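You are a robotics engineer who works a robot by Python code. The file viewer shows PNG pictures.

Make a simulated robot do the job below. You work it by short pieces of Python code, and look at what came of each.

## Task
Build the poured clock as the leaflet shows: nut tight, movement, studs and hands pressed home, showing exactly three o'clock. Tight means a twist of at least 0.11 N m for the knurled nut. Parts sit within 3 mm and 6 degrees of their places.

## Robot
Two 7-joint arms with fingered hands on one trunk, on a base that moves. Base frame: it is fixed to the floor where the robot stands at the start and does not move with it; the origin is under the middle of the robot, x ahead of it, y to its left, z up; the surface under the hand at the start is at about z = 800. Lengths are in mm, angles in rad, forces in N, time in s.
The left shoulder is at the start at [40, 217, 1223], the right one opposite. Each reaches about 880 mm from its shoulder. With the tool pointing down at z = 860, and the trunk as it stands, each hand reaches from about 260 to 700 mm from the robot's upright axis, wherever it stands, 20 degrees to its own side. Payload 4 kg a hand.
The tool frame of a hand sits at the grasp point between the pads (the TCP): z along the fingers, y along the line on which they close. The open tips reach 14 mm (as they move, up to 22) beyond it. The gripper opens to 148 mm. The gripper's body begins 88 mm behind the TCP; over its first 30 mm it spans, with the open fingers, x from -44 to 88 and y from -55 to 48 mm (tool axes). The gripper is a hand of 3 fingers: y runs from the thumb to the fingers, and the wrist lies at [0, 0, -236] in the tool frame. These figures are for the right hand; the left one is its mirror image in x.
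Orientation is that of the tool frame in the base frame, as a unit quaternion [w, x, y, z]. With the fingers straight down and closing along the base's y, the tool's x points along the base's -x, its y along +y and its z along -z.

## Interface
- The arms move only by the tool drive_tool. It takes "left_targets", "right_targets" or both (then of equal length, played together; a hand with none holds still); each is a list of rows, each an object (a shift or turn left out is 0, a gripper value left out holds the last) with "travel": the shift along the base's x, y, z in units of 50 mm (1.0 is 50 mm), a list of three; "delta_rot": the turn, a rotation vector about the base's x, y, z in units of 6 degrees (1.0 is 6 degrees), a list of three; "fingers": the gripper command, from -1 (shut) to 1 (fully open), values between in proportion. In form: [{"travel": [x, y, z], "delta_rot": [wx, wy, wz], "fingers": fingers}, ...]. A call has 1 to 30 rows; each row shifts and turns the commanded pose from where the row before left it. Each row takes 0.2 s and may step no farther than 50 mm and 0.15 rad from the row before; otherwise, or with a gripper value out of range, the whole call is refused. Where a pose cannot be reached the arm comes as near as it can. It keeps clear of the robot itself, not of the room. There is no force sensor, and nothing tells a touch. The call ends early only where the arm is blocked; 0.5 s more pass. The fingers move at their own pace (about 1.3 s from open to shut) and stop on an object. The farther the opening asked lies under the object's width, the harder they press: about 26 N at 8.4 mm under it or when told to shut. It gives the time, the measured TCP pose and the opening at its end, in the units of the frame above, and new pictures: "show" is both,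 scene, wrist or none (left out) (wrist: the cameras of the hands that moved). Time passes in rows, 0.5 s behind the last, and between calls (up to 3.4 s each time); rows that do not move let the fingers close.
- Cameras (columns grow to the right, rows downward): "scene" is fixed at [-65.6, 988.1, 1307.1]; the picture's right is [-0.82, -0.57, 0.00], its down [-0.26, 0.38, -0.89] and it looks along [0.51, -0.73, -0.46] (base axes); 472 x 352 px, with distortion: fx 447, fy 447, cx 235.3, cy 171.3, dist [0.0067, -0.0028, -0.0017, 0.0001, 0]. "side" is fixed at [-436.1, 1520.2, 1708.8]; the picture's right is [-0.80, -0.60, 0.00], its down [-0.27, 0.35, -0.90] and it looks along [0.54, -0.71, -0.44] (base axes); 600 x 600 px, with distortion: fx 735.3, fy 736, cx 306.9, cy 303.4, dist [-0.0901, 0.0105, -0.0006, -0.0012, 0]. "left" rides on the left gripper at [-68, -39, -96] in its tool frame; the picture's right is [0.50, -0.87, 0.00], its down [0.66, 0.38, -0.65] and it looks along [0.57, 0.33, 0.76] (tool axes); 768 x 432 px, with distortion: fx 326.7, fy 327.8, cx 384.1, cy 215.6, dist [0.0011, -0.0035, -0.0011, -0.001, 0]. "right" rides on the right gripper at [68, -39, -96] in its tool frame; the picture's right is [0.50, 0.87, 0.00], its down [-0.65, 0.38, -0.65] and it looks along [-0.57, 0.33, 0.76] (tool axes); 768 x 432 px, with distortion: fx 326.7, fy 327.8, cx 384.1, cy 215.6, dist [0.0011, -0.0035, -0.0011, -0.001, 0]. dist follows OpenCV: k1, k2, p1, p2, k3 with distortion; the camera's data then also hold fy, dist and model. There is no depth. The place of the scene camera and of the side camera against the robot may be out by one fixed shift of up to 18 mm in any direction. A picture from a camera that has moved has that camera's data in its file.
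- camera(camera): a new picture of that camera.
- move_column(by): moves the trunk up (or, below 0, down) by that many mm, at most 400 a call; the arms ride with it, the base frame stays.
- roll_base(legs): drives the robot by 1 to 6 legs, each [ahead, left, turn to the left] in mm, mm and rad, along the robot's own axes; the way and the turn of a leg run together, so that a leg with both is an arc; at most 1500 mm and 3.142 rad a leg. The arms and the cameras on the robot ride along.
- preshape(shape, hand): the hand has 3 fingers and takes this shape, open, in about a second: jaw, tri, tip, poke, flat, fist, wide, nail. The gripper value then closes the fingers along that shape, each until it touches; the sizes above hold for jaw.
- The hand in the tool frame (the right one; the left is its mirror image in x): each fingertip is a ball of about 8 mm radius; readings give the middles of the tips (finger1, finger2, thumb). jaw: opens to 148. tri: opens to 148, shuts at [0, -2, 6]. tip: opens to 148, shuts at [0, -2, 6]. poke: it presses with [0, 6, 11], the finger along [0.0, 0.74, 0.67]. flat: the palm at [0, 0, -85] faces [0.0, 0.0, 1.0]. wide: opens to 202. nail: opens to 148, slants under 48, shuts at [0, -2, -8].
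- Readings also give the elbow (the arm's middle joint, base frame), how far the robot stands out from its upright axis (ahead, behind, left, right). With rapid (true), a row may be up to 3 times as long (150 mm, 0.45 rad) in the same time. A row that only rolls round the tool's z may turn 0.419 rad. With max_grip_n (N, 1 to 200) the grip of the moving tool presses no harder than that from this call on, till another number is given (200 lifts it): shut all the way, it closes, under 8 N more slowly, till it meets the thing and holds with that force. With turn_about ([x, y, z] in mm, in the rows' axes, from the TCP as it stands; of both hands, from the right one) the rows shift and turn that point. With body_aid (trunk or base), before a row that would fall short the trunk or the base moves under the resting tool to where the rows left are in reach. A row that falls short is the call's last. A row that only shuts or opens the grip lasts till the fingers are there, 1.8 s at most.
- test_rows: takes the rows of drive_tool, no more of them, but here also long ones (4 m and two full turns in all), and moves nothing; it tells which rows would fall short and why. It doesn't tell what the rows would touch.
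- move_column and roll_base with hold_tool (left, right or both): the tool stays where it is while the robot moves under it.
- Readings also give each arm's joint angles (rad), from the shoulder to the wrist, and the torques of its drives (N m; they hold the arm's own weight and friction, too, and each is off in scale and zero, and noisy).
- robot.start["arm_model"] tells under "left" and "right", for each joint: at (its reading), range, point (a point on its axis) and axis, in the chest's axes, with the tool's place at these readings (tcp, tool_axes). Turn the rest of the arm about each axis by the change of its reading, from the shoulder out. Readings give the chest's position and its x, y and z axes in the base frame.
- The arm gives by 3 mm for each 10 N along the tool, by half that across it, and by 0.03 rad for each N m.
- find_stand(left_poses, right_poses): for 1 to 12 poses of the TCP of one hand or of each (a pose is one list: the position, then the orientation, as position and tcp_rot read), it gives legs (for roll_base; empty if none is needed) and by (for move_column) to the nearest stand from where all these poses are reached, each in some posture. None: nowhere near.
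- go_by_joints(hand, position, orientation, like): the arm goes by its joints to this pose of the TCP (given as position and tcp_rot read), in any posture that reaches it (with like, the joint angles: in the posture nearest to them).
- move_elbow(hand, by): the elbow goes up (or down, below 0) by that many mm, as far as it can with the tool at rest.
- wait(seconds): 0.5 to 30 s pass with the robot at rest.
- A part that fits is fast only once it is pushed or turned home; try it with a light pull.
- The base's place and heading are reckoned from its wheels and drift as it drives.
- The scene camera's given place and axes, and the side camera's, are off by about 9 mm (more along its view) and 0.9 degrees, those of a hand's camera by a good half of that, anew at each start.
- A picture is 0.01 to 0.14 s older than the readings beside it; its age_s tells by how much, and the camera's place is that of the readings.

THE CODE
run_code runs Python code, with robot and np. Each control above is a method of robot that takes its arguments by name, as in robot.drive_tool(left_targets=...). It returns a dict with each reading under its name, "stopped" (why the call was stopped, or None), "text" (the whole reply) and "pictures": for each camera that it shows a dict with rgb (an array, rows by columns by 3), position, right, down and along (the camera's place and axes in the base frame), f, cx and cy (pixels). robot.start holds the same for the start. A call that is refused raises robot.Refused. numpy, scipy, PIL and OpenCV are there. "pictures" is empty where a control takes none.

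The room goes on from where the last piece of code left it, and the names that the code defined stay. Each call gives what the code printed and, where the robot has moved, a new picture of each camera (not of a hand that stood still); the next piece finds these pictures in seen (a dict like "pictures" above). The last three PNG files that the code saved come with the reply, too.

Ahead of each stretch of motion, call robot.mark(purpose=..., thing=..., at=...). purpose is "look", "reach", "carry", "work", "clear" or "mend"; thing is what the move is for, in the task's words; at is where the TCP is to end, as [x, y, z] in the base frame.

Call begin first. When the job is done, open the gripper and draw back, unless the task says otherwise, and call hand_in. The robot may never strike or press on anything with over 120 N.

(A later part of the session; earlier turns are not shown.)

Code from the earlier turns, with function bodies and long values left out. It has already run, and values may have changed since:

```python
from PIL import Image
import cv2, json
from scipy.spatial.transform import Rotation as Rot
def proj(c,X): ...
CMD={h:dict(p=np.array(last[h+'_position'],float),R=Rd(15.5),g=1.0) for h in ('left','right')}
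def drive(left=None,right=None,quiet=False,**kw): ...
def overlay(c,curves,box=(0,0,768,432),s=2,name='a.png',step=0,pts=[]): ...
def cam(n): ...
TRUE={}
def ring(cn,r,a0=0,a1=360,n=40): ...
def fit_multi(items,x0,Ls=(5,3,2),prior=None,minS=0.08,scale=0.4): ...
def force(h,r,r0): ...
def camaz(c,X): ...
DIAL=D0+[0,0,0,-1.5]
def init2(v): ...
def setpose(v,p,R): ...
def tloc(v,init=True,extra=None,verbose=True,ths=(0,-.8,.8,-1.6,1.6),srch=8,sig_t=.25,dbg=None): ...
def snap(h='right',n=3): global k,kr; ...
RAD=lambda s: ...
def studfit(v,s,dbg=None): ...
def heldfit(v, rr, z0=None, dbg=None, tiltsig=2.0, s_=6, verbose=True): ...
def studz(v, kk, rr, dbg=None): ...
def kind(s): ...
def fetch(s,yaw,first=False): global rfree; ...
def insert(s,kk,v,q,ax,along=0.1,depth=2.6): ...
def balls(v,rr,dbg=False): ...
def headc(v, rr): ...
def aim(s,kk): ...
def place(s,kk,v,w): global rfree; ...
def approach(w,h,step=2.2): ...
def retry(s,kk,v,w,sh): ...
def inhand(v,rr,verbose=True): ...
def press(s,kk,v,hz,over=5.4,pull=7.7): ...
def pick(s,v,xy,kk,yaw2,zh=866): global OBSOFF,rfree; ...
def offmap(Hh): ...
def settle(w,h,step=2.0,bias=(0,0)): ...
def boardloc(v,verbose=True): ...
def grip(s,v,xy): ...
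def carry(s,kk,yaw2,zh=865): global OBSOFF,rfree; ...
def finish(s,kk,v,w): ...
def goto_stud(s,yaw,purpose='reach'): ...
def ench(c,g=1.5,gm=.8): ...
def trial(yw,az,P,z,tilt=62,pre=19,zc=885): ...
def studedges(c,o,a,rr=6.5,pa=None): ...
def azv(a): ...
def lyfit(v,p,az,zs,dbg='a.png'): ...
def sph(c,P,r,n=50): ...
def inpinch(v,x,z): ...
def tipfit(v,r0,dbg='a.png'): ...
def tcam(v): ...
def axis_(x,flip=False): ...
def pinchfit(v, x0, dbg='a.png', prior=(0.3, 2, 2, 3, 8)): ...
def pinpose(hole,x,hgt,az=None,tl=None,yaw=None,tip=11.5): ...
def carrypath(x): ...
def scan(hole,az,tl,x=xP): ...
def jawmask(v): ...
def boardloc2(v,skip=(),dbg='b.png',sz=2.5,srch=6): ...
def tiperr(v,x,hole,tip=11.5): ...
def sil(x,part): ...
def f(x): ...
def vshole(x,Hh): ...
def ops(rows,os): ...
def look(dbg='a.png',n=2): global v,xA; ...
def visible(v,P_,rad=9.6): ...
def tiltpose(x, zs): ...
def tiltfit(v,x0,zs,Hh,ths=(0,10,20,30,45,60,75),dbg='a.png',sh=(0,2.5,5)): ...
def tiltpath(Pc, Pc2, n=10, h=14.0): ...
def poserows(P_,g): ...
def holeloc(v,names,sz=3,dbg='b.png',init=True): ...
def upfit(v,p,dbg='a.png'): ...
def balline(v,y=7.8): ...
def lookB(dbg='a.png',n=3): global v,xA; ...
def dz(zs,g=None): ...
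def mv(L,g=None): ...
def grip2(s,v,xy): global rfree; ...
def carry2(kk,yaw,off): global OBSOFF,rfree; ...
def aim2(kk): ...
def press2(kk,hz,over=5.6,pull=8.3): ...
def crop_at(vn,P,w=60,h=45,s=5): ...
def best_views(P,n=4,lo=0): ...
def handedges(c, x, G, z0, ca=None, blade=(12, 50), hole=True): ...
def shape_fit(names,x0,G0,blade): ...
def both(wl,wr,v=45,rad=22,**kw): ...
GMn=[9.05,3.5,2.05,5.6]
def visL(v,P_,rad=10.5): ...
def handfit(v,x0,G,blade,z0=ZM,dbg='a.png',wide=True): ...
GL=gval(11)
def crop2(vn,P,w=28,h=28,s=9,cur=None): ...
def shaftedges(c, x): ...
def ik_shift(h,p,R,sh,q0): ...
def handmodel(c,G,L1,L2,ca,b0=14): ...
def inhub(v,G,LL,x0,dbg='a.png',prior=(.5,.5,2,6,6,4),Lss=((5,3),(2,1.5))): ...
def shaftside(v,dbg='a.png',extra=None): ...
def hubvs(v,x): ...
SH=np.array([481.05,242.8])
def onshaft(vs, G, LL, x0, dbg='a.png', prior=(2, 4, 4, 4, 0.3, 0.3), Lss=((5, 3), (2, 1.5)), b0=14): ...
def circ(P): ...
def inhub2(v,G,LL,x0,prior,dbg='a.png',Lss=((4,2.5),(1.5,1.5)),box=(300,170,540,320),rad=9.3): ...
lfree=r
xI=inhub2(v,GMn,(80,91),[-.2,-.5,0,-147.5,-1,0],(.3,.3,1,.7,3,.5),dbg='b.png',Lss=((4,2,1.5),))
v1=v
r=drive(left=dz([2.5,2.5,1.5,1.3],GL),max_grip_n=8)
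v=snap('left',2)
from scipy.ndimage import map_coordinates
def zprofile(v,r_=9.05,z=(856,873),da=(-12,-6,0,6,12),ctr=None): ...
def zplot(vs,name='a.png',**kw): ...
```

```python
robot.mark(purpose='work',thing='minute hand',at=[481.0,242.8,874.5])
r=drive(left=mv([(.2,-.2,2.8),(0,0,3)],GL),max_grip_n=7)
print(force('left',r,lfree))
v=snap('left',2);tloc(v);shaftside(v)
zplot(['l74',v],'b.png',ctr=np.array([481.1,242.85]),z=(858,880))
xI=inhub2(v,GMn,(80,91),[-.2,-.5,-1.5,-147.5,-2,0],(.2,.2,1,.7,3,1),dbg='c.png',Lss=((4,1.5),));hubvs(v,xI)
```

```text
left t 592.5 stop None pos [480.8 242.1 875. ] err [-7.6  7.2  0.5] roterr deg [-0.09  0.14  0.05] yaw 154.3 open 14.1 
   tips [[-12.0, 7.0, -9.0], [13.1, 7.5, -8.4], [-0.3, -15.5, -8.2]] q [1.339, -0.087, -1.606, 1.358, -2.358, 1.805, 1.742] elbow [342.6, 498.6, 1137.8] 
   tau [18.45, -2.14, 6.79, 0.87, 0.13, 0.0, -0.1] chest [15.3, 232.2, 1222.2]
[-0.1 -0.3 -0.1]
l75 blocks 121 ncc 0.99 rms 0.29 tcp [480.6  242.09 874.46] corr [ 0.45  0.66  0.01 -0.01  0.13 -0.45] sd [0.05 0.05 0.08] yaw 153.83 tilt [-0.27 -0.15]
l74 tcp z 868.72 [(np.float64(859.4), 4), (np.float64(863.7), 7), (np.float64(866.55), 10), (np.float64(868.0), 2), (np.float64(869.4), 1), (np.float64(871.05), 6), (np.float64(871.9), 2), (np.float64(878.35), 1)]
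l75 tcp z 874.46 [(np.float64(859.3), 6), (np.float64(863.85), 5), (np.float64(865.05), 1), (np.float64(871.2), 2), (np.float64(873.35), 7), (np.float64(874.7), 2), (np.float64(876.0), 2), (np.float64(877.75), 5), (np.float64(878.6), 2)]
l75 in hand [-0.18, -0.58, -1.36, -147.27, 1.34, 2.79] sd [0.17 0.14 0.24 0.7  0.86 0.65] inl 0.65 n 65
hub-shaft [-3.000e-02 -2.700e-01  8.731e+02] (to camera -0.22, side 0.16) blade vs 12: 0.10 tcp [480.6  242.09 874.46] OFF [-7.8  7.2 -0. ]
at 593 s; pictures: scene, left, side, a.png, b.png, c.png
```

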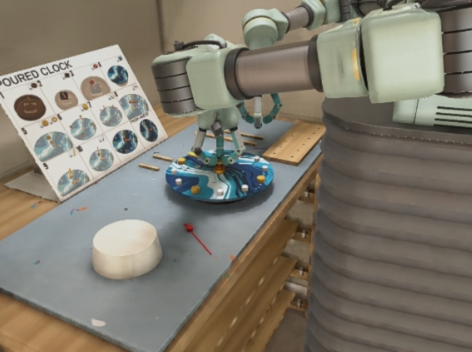

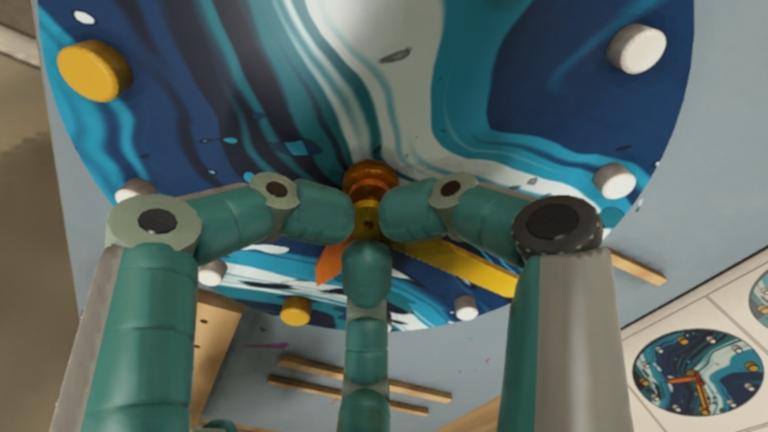

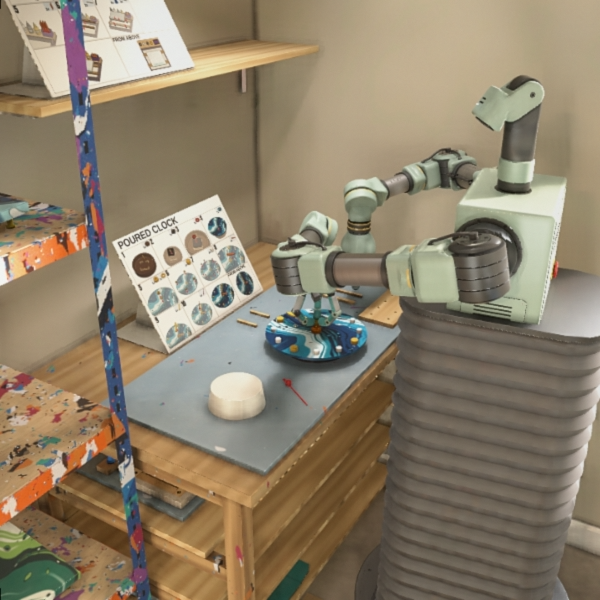

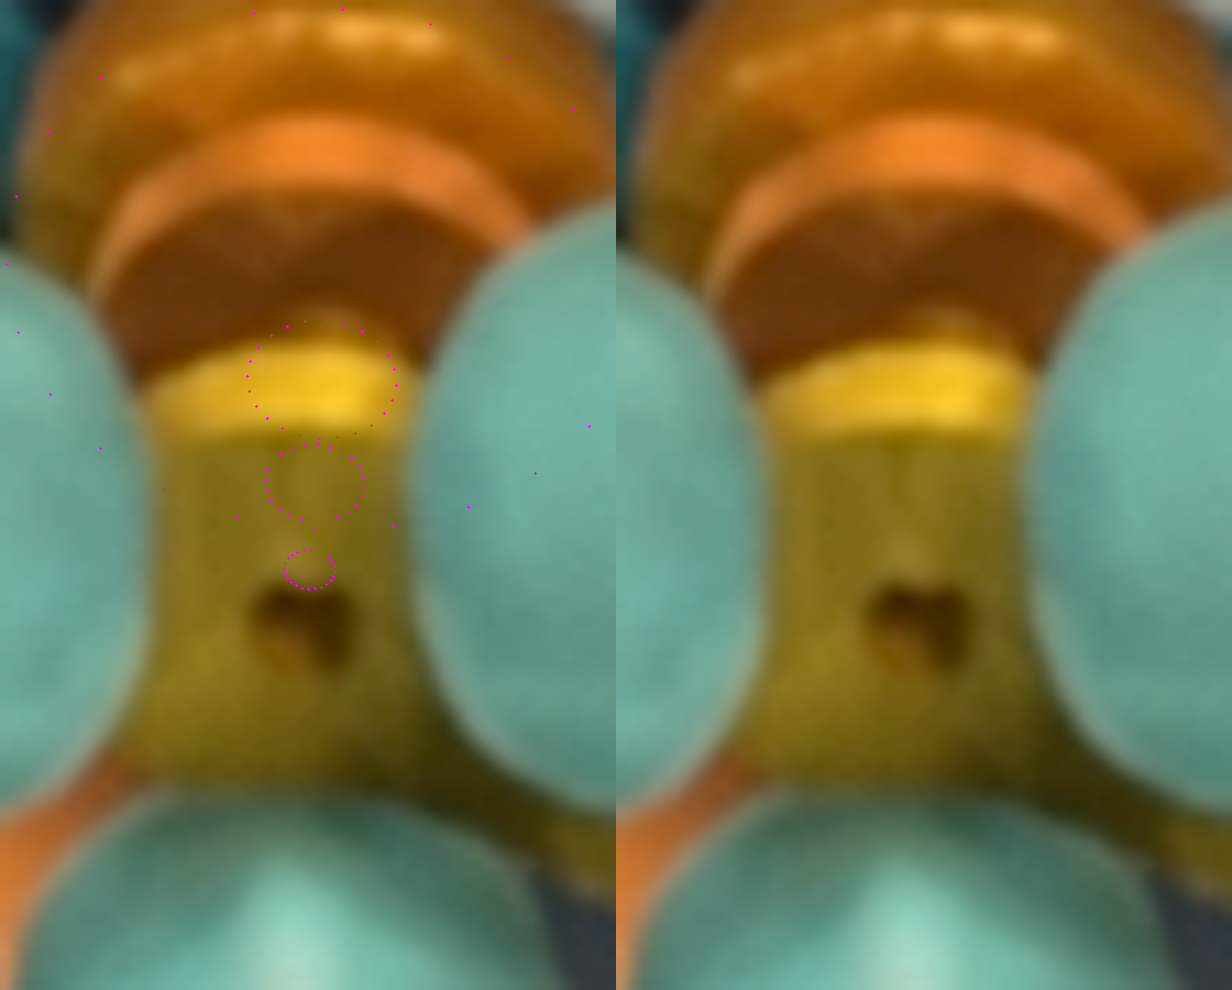

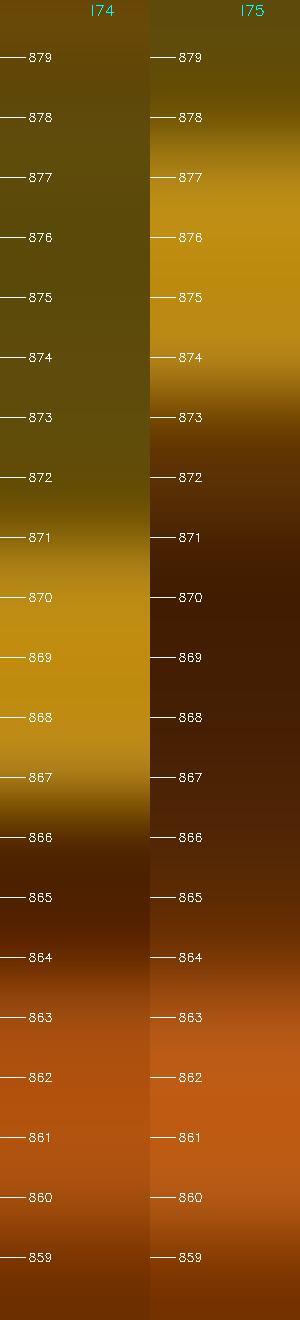

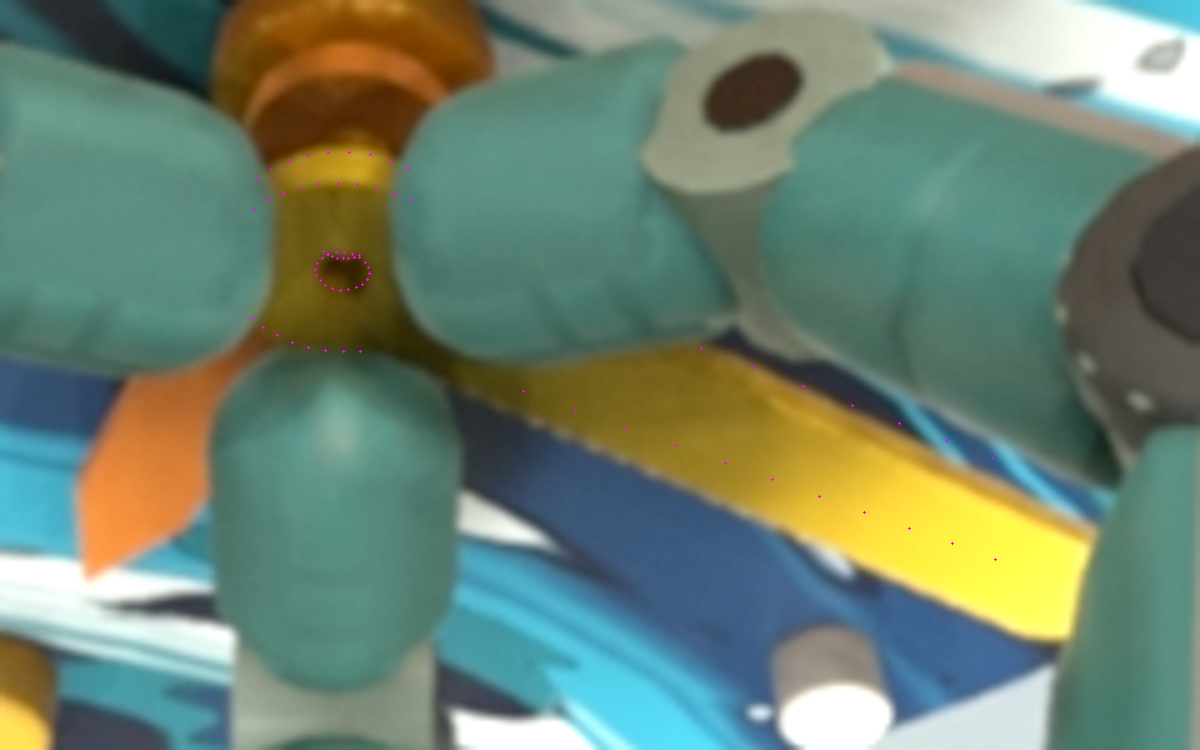

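```python
vr=snap('right',4);tloc(vr)
def bladepts(hub,az,pitch,L=(12,80),T=4.0,w=5.6,n=18,tip=91):
    M_=Rot.from_rotvec(np.radians(pitch)*azv(az+90)).as_matrix();a=azv(az);nn=azv(az+90);s=np.linspace(*L,n)[:,None]
    return [(a*s+sg*w*nn+[0,0,z_])@M_.T+hub for sg,z_ in ((1,T),(-1,T),(-1,0),(1,0))]+[np.array([a*tip+[0,0,T],a*tip])@M_.T+hub]
ims=[]
for q,hub in ((vr,np.array([481.0,242.5,873.1])),('r206',np.array([481.5,244.1,880.5]))):
    c=cam(q);u=proj(c,hub+[30,0,0])[0].astype(int);box=(u[0]-30,u[1]-25,u[0]+45,u[1]+20)
    ims.append(np.hstack([overlay(ench(c,1.6),[proj(c,np.vstack(bladepts(hub,DIAL[3]+da,pt)[:3])),proj(c,np.vstack([ring((*SH,863.4),9.05,n=30)[0],np.r_[SH,874.5]]))],box,10,None) for da,pt in ((0,-4),(-2,-1.7))]))
Image.fromarray(np.vstack(ims)).save('a.png')
```

```text
r207 blocks 100 ncc 0.95 rms 0.20 tcp [499.02  41.24 898.8 ] corr [-1.27 -0.77  0.79  0.04  0.   -0.37] sd [0.35 0.72 0.87] yaw 89.39 tilt [-0.1   0.05]
at 593 s; pictures: a.png
```

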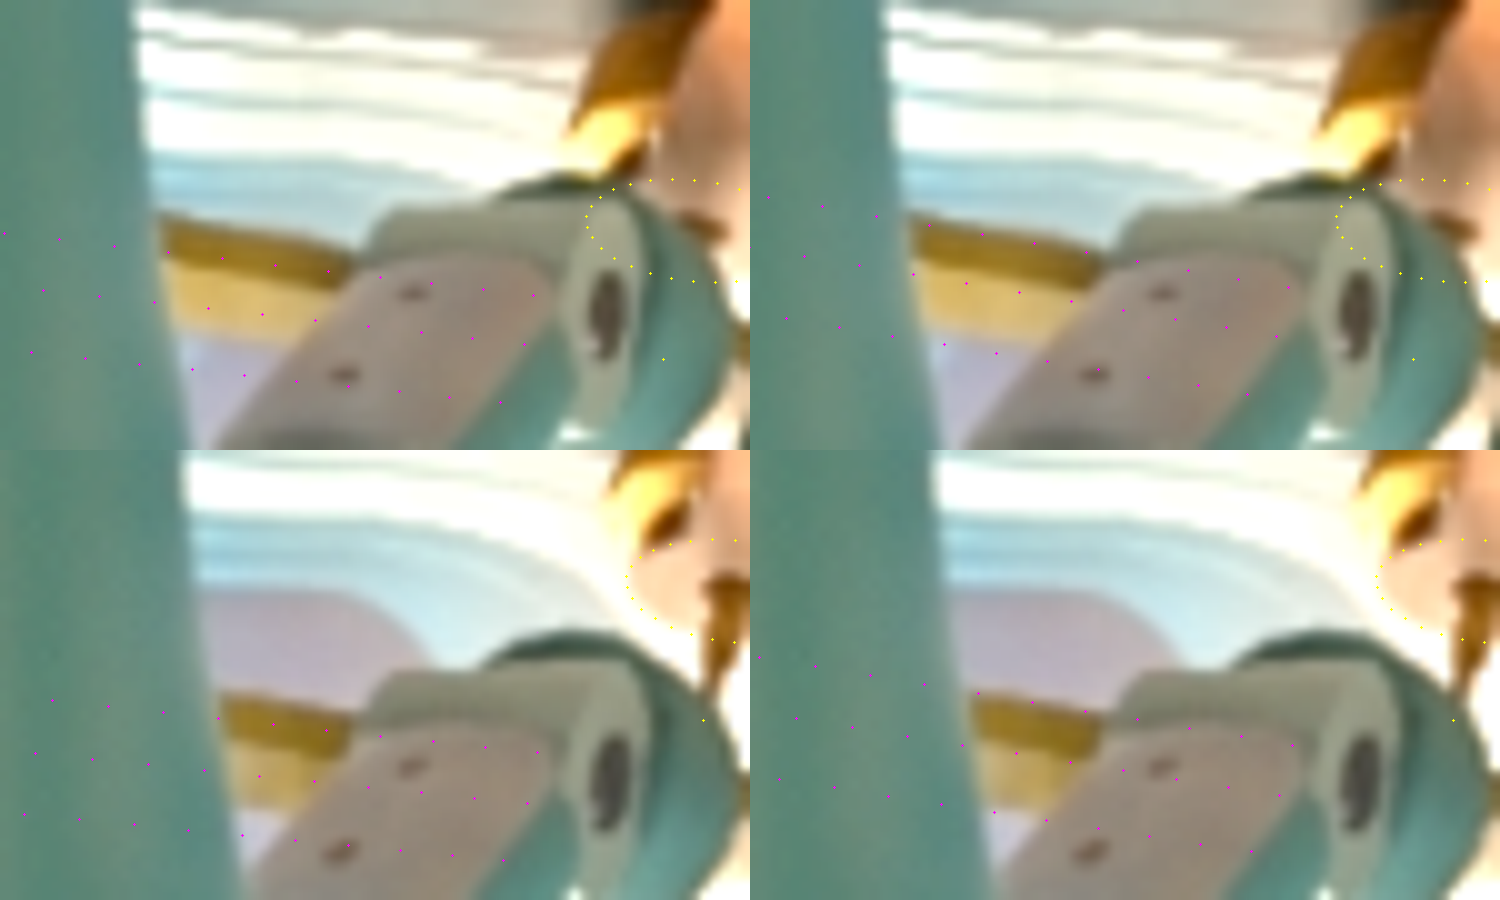

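```python
def bladefit(vl,vr,hub,x0,rngR=(35,46),rngL=(30,72),dbg='a.png',prior=(4,4,.3,.2,.4)):
    # x: az vs 12, pitch, T, w, dz
    def mk(v,sides,L,n):
        def m(x):
            az=DIAL[3]+x[0];M_=Rot.from_rotvec(np.radians(x[1])*azv(az+90)).as_matrix();a=azv(az);nn=azv(az+90);s=np.linspace(*L,n)[:,None]
            P_=np.vstack([(a*s+sg*x[3]*nn+[0,0,t*x[2]])@M_.T+hub+[0,0,x[4]] for sg,t in sides]);return P_,np.tile(M_@a,(len(P_),1))
        return (cam(v),m)
    it=[]
    if vl: it.append(mk(vl,((1,0),(-1,1)),rngL,14))
    if vr: it.append(mk(vr,((-1,0),(-1,1),(1,1)),rngR,7))
    x,i=fit_multi(it,x0,Ls=(3,2,1.5),prior=list(prior),minS=.04)
    print(vl,vr,'vs12 %.2f pitch %.2f T %.2f w %.2f dz %.2f'%tuple(x),'sd',i['sd'].round(2),'inl %.2f n %d'%(i['inl'],i['n']))
    if dbg:
        ims=[]
        for (c,m),cu in zip(it,i['cur']):
            q=cu[0];lo=np.maximum(q.min(0)-12,0).astype(int);hi=np.minimum(q.max(0)+12,[767,431]).astype(int);s_=min(900/(hi[0]-lo[0]),420/(hi[1]-lo[1]))
            im=overlay(ench(c,1.4),[q],(*lo,*hi),s_,None);ims.append(cv2.copyMakeBorder(im,0,2,0,902-im.shape[1],0))
        Image.fromarray(np.vstack(ims)).save(dbg)
    return x
bladefit('l69','r206',np.array([481.5,244.1,880.4]),[-2.3,-1.4,3.8,5.6,0],rngR=(33,41))
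xb=bladefit(v,vr,np.array([481.0,242.5,873.1]),[-2.3,-1.4,3.8,5.6,0])
```

```text
l69 r206 vs12 -1.37 pitch -1.96 T 3.43 w 6.41 dz 0.00 sd [0.19 0.41 0.3  0.13 0.26] inl 0.76 n 41
l75 r207 vs12 -2.76 pitch -0.77 T 3.60 w 6.43 dz 0.48 sd [0.14 0.42 0.24 0.11 0.32] inl 0.80 n 41
at 593 s; pictures: a.png
```

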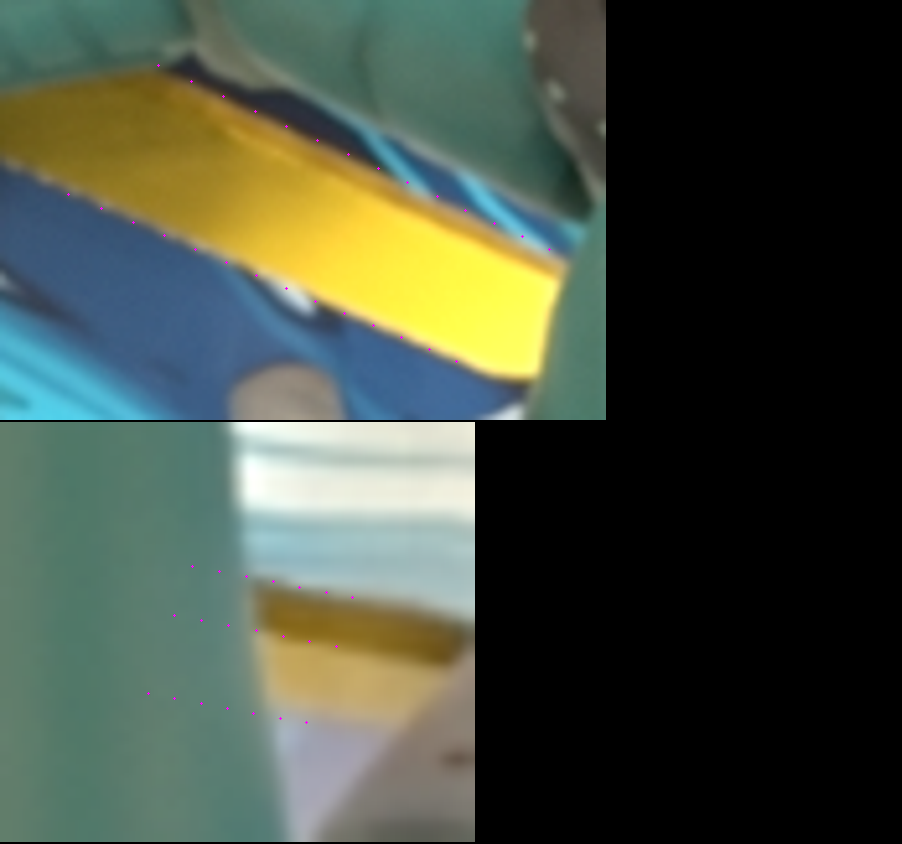

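```python
for pr in ((4,4,.3,.2,.4),(4,4,.05,.03,.2)):
    bladefit('l69','r206',np.array([481.5,244.1,880.4]),[-2,-1.4,3.8,5.75,0],rngR=(29,36),prior=pr)
    xb=bladefit(v,vr,np.array([481.0,242.5,873.1]),[-2,-1.4,3.8,5.75,0],rngR=(29,38),prior=pr)
for q,z_ in (('l72',865.5),('l73',865.0),('l74',866.6)):
    bladefit(q,None,np.array([481.1,242.85,z_]),[-2,-1,3.8,5.75,0],prior=(4,.01,.05,.03,.05),dbg=None)
```

```text
l69 r206 vs12 -1.27 pitch -2.11 T 3.47 w 6.35 dz -0.03 sd [0.15 0.39 0.2  0.09 0.24] inl 0.85 n 48
l75 r207 vs12 -2.67 pitch -1.09 T 3.48 w 6.44 dz 0.40 sd [0.14 0.45 0.19 0.09 0.3 ] inl 0.80 n 49
l69 r206 vs12 -1.45 pitch -1.88 T 3.77 w 6.14 dz -0.08 sd [0.17 0.35 0.07 0.06 0.18] inl 0.92 n 48
l75 r207 vs12 -2.73 pitch -1.04 T 3.78 w 6.32 dz 0.21 sd [0.16 0.47 0.06 0.06 0.29] inl 0.78 n 49
l72 None vs12 -2.80 pitch -1.00 T 3.81 w 6.43 dz 0.01 sd [0.08 0.01 0.05 0.06 0.06] inl 0.93 n 28
l73 None vs12 -1.61 pitch -1.00 T 3.81 w 6.25 dz 0.01 sd [0.08 0.01 0.05 0.06 0.05] inl 0.93 n 28
l74 None vs12 -2.56 pitch -1.00 T 3.81 w 6.37 dz 0.01 sd [0.07 0.01 0.05 0.06 0.05] inl 0.93 n 28
at 593 s; pictures: a.png
```

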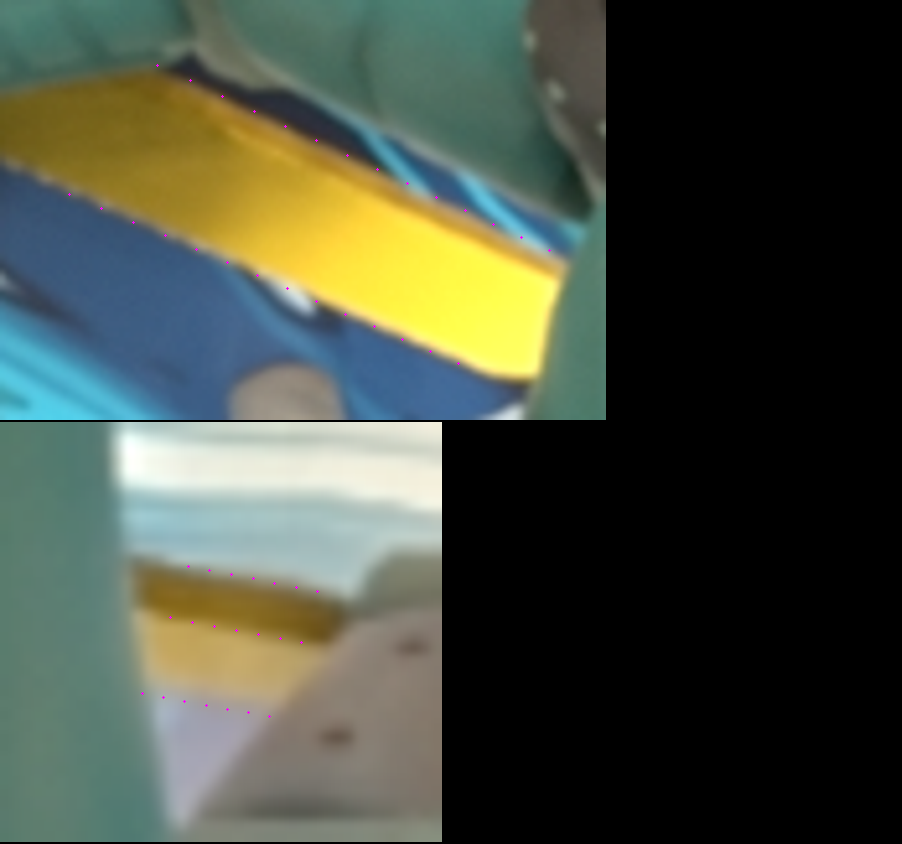

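```python
robot.mark(purpose='work',thing='minute hand',at=[481.0,242.8,865.0])
rows=mv([(0,.15,-1.0),(0,.1,-2),(0,0,-2),(0,0,-2),(0,0,-1.8)],GL)
rows[0]['delta_rot']=[0,0,1.3/6];rows[1]['delta_rot']=[0,0,1.0/6]
r=drive(left=rows,max_grip_n=7)
print(force('left',r,lfree),CMD['left']['p'])
v=snap('left',2);tloc(v);vr=snap('right',3);tloc(vr);shaftside(v,'b.png')
zplot(['l73',v],'c.png',ctr=np.array([481.1,242.85]),z=(858,874))
xb=bladefit(v,vr,np.array([481.1,242.85,865.3]),[0,-1,3.7,6.2,0],rngR=(30,42))
```

```text
left t 593.7 stop None pos [480.4 240.5 866.3] err [-8.1  5.4  0.6] roterr deg [-0.04  0.36 -0.37] yaw 156.2 open 14.2 
   tips [[-12.0, 7.0, -9.0], [13.1, 7.5, -8.4], [-0.3, -15.5, -8.2]] q [1.323, -0.091, -1.607, 1.344, -2.367, 1.799, 1.772] elbow [340.1, 495.5, 1130.8] 
   tau [16.29, -1.68, 5.85, 1.27, 0.02, -0.26, -0.02] chest [15.2, 232.2, 1222.2]
[ 0.6 -1.4 -4.8] [488.45 235.1  865.7 ]
l76 blocks 124 ncc 0.99 rms 0.30 tcp [480.77 242.25 867.2 ] corr [ 0.    1.65  0.39 -0.06  0.08 -0.45] sd [0.05 0.05 0.07] yaw 155.81 tilt [-0.39 -0.09]
r208 blocks 79 ncc 0.95 rms 0.25 tcp [499.13  41.31 898.93] corr [-1.11 -0.71  0.88  0.02  0.03 -0.33] sd [0.4  0.75 0.92] yaw 89.43 tilt [-0.13  0.04]
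l73 tcp z 865.30 [(np.float64(859.2), 6), (np.float64(863.45), 7), (np.float64(864.85), 9), (np.float64(866.2), 1), (np.float64(867.65), 1), (np.float64(869.3), 4), (np.float64(870.35), 1)]
l76 tcp z 867.20 [(np.float64(859.3), 4), (np.float64(862.35), 2), (np.float64(863.75), 6), (np.float64(866.05), 8), (np.float64(867.25), 2), (np.float64(868.75), 1), (np.float64(870.4), 4), (np.float64(871.45), 2)]
l76 r208 vs12 -1.00 pitch -0.80 T 3.41 w 6.51 dz 0.95 sd [0.13 0.38 0.2  0.09 0.28] inl 0.80 n 49
at 594 s; pictures: scene, left, side, b.png, c.png, a.png
```

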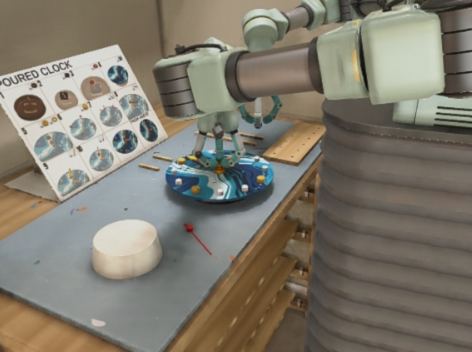

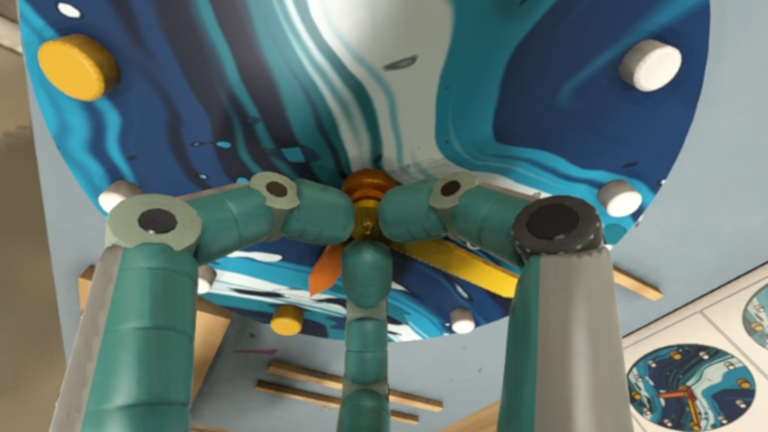

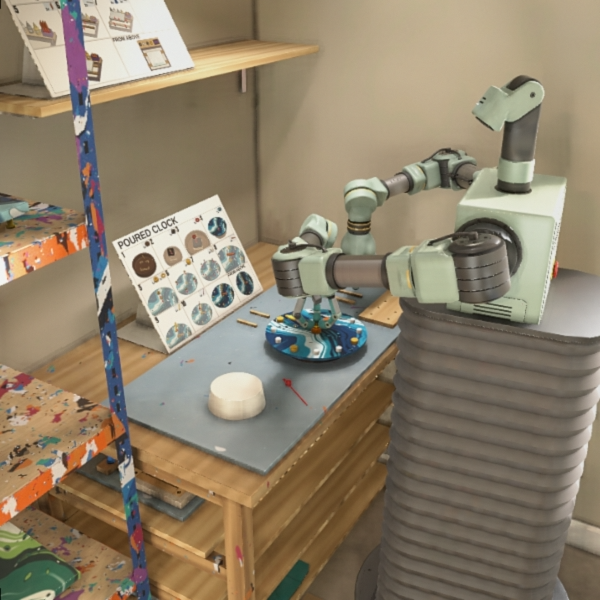

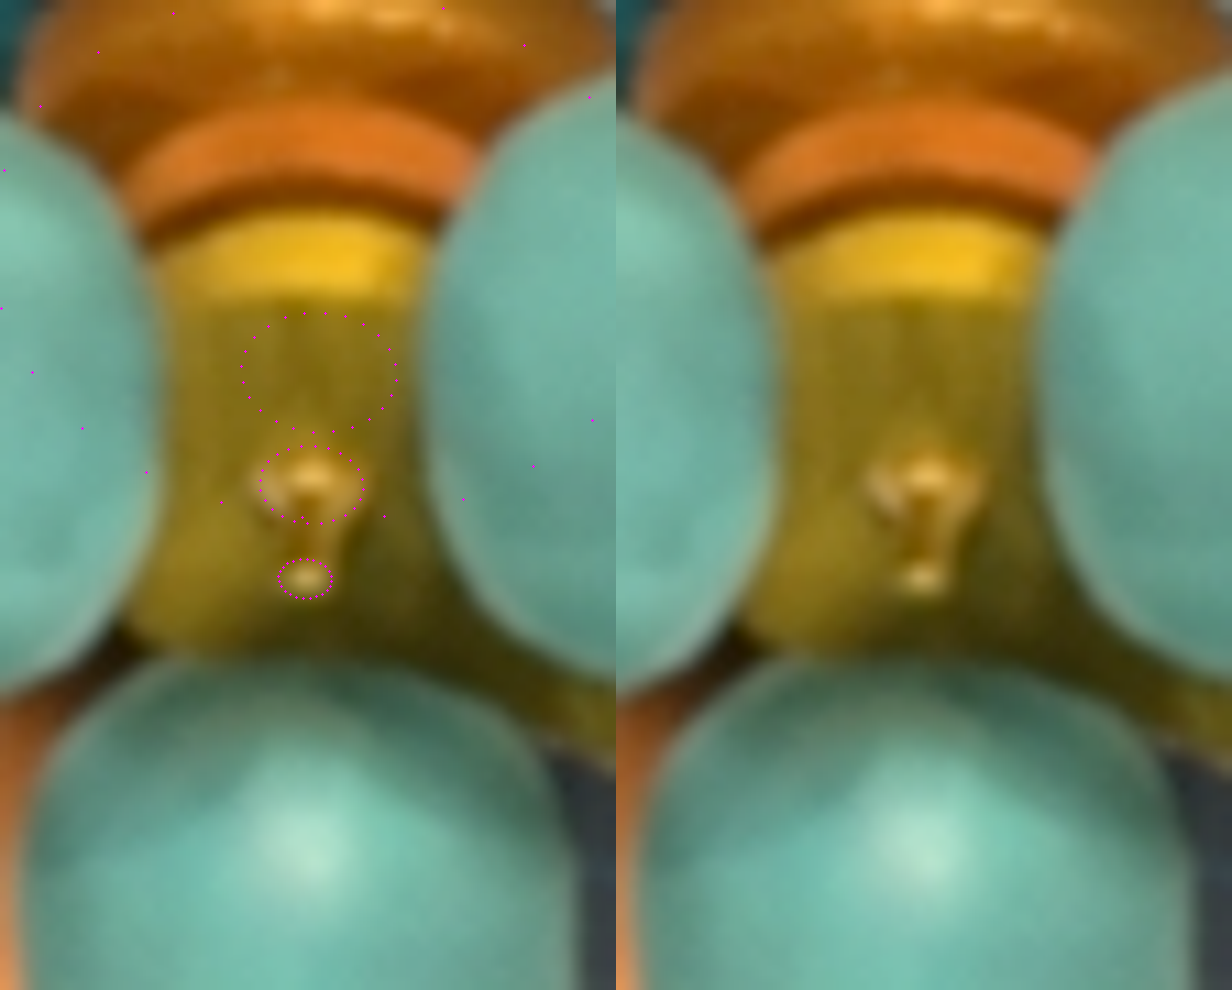

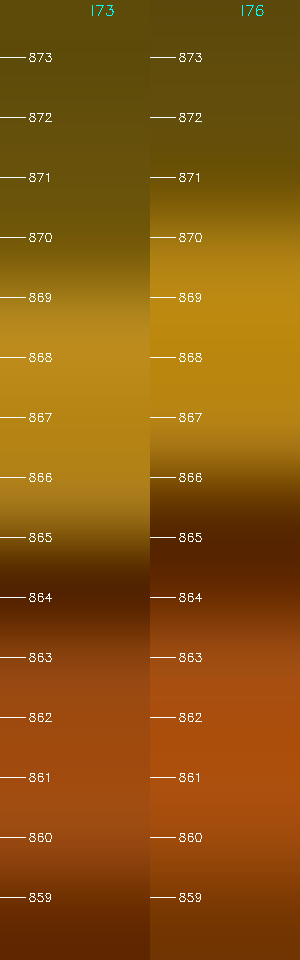

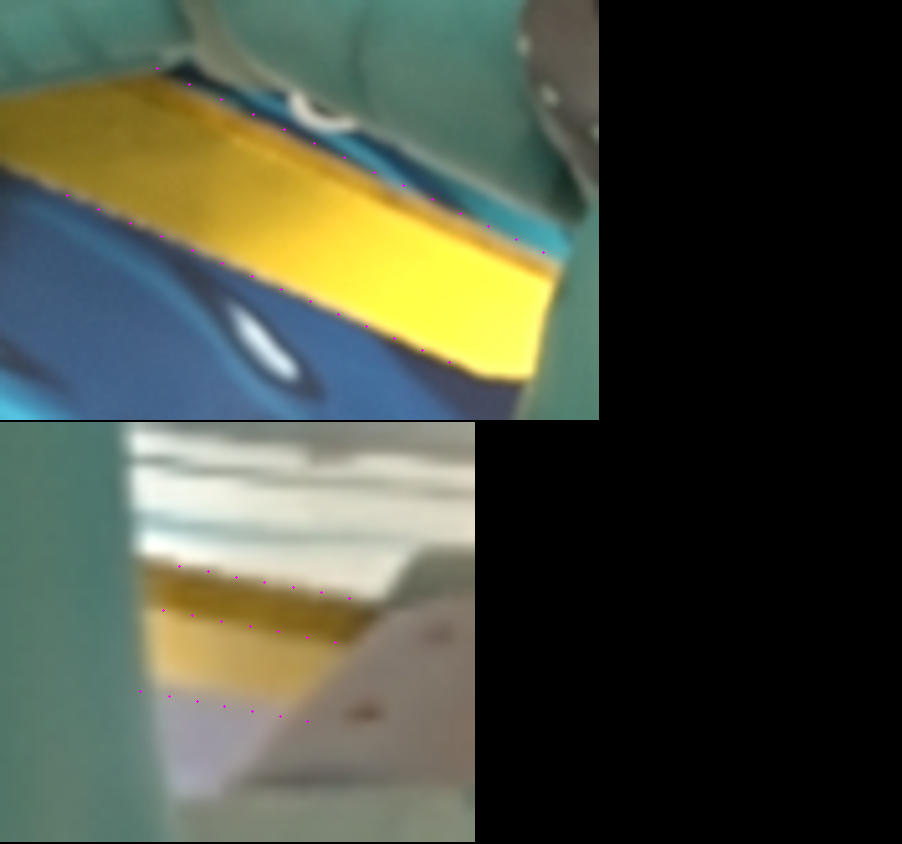

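```python
rows=mv([(0.1,.3,-.3),(0,0,-1.5),(0,0,-1.5),(0,0,-1.5),(0,0,-1.2),(0,0,-.8),(0,0,0)],GL)
rows[0]['delta_rot']=[0,0,.9/6]
r=drive(left=rows,max_grip_n=9);rP=r
print(force('left',r,lfree),CMD['left']['p'])
v=snap('left',2);tloc(v);vr=snap('right',3);tloc(vr);shaftside(v,'b.png')
zplot(['l73','l76',v],'c.png',ctr=np.array([481.1,242.85]),z=(858,874))
xb=bladefit(v,vr,np.array([481.1,242.85,865.0]),[0,0,3.6,6.3,0],rngR=(30,42))
```

```text
left t 595.2 stop None pos [481.4 241.6 863.9] err [-7.2  6.2  5. ] roterr deg [-0.09  0.13 -0.23] yaw 157.3 open 16.3 
   tips [[-12.7, 7.6, -9.7], [11.6, 8.6, -10.0], [0.5, -14.5, -10.4]] q [1.318, -0.094, -1.607, 1.332, -2.372, 1.796, 1.782] elbow [339.7, 497.2, 1127.8] 
   tau [12.62, -1.58, 3.26, -0.22, -0.5, -1.18, -0.12] chest [12.7, 233.3, 1221.4]
[  4.3  -3.9 -17.1] [488.55 235.4  858.9 ]
l77 blocks 117 ncc 0.98 rms 0.30 tcp [480.73 242.44 864.98] corr [ 0.4   1.31  0.24 -0.04 -0.01 -0.5 ] sd [0.05 0.05 0.07] yaw 156.81 tilt [-0.2  -0.13]
r209 blocks 75 ncc 0.95 rms 0.22 tcp [498.3   41.71 899.25] corr [-1.32 -0.02 -0.07 -0.05 -0.   -0.34] sd [0.39 0.74 0.92] yaw 89.44 tilt [-0.05  0.01]
l73 tcp z 865.30 [(np.float64(859.2), 6), (np.float64(863.45), 7), (np.float64(864.85), 9), (np.float64(866.2), 1), (np.float64(867.65), 1), (np.float64(869.3), 4), (np.float64(870.35), 1)]
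l76 tcp z 867.20 [(np.float64(859.3), 4), (np.float64(862.35), 2), (np.float64(863.75), 6), (np.float64(866.05), 8), (np.float64(867.25), 2), (np.float64(868.75), 1), (np.float64(870.4), 4), (np.float64(871.45), 2)]
l77 tcp z 864.98 [(np.float64(859.15), 5), (np.float64(863.45), 8), (np.float64(864.9), 9), (np.float64(866.35), 2), (np.float64(867.75), 1), (np.float64(869.35), 6), (np.float64(870.25), 2)]
l77 r209 vs12 -1.09 pitch -0.07 T 3.30 w 6.46 dz 0.46 sd [0.13 0.37 0.22 0.1  0.27] inl 0.90 n 49
at 595 s; pictures: scene, side, b.png, c.png, a.png
```

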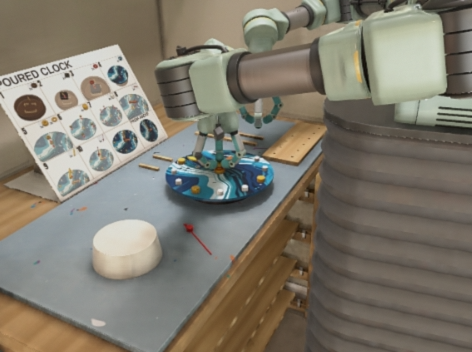

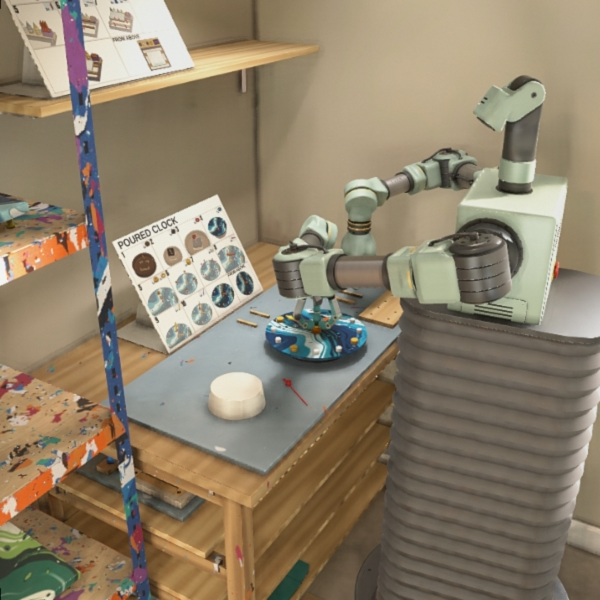

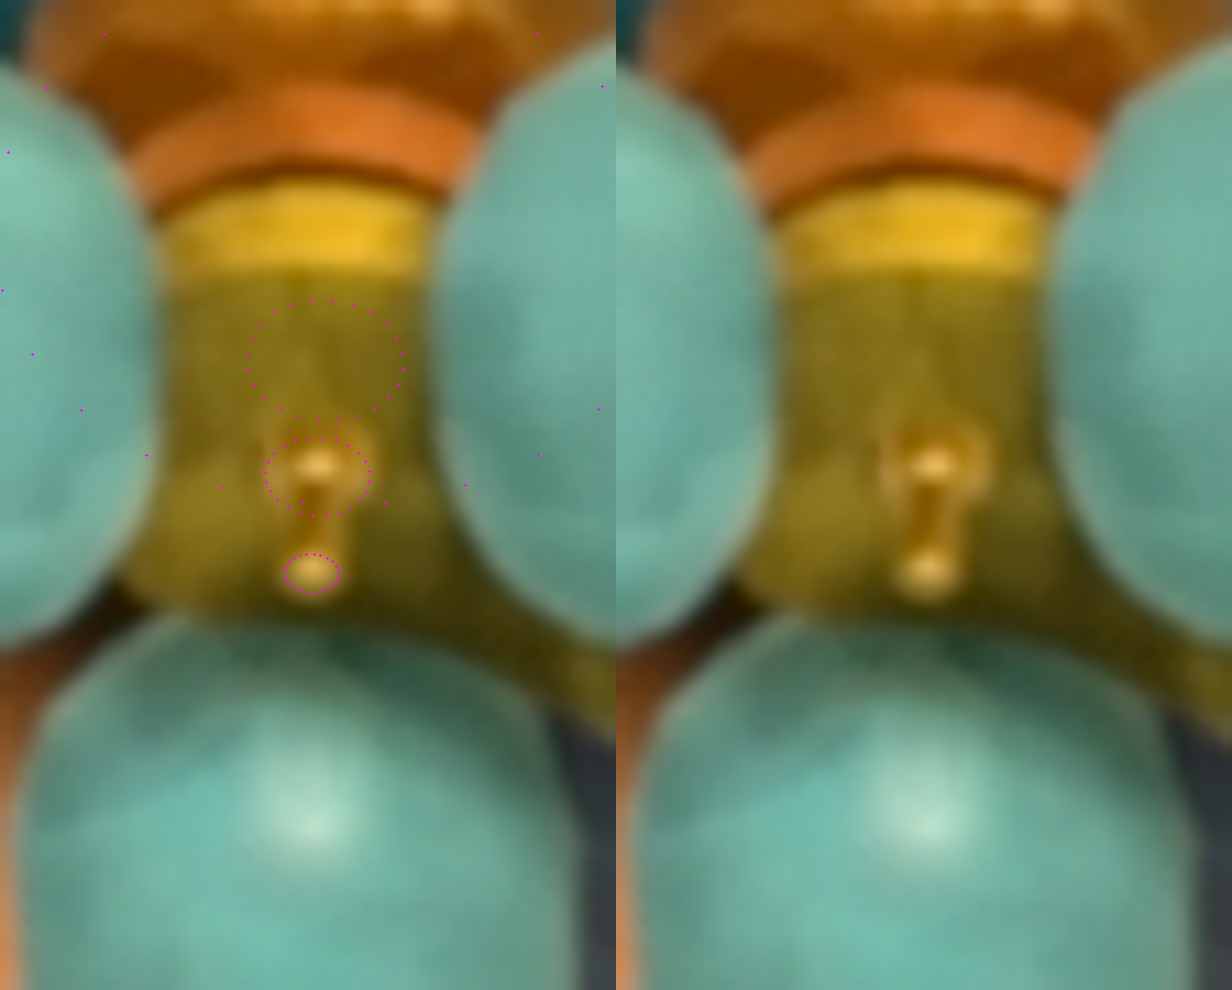

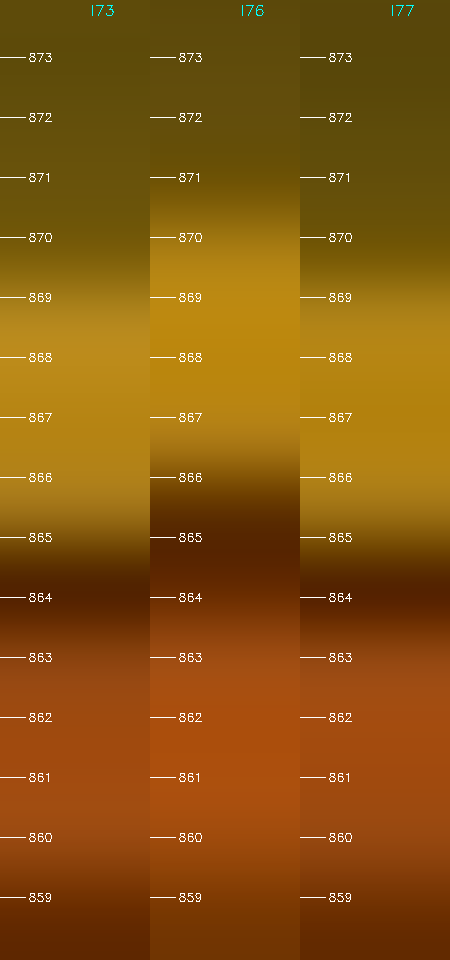

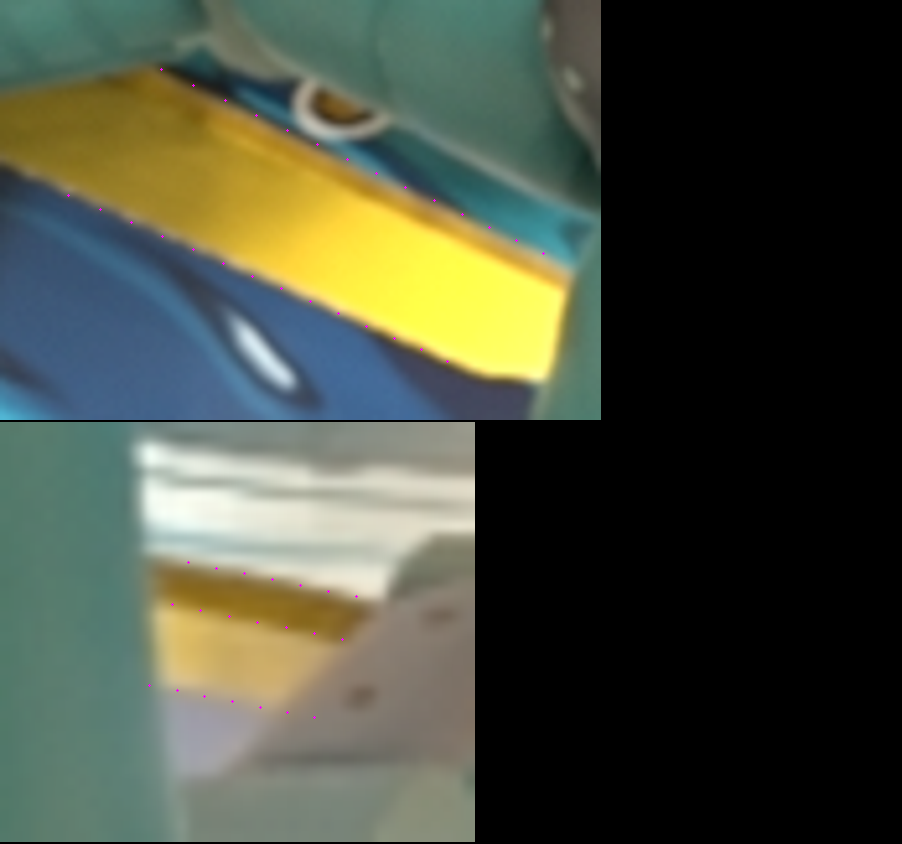

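```python
r=drive(left=dz([2.5,2.5,1.5,1.0],GL),max_grip_n=8)
print(force('left',r,lfree),CMD['left']['p'])
v=snap('left',3);tloc(v);shaftside(v,'b.png')
zplot(['l74','l77',v],'c.png',ctr=np.array([481.1,242.85]),z=(858,874))
```

```text
left t 596.3 stop None pos [481.2 241.5 864.4] err [-7.4  6.1 -2. ] roterr deg [-0.05  0.36 -0.34] yaw 157.2 open 15.9 
   tips [[-11.8, 6.7, -9.1], [12.4, 6.8, -8.6], [-0.6, -15.3, -8.9]] q [1.321, -0.093, -1.607, 1.339, -2.368, 1.799, 1.784] elbow [341.5, 499.8, 1130.8] 
   tau [18.26, -0.75, 6.67, 0.96, -0.39, -0.39, 0.0] chest [14.9, 232.5, 1221.4]
[ 2.1 -0.3 -1.6] [488.55 235.4  866.4 ]
l78 blocks 118 ncc 0.99 rms 0.28 tcp [480.52 242.24 865.45] corr [ 0.39  0.65  0.2  -0.    0.1  -0.44] sd [0.05 0.05 0.07] yaw 156.71 tilt [-0.45 -0.01]
l74 tcp z 868.72 [(np.float64(859.4), 4), (np.float64(863.7), 7), (np.float64(866.55), 10), (np.float64(868.0), 2), (np.float64(869.4), 1), (np.float64(871.05), 6), (np.float64(871.9), 2)]
l77 tcp z 864.98 [(np.float64(859.15), 5), (np.float64(863.45), 8), (np.float64(864.9), 9), (np.float64(866.35), 2), (np.float64(867.75), 1), (np.float64(869.35), 6), (np.float64(870.25), 2)]
l78 tcp z 865.45 [(np.float64(859.2), 5), (np.float64(863.35), 7), (np.float64(864.85), 11), (np.float64(867.7), 1), (np.float64(869.25), 4)]
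at 596 s; pictures: scene, side, b.png, c.png
```

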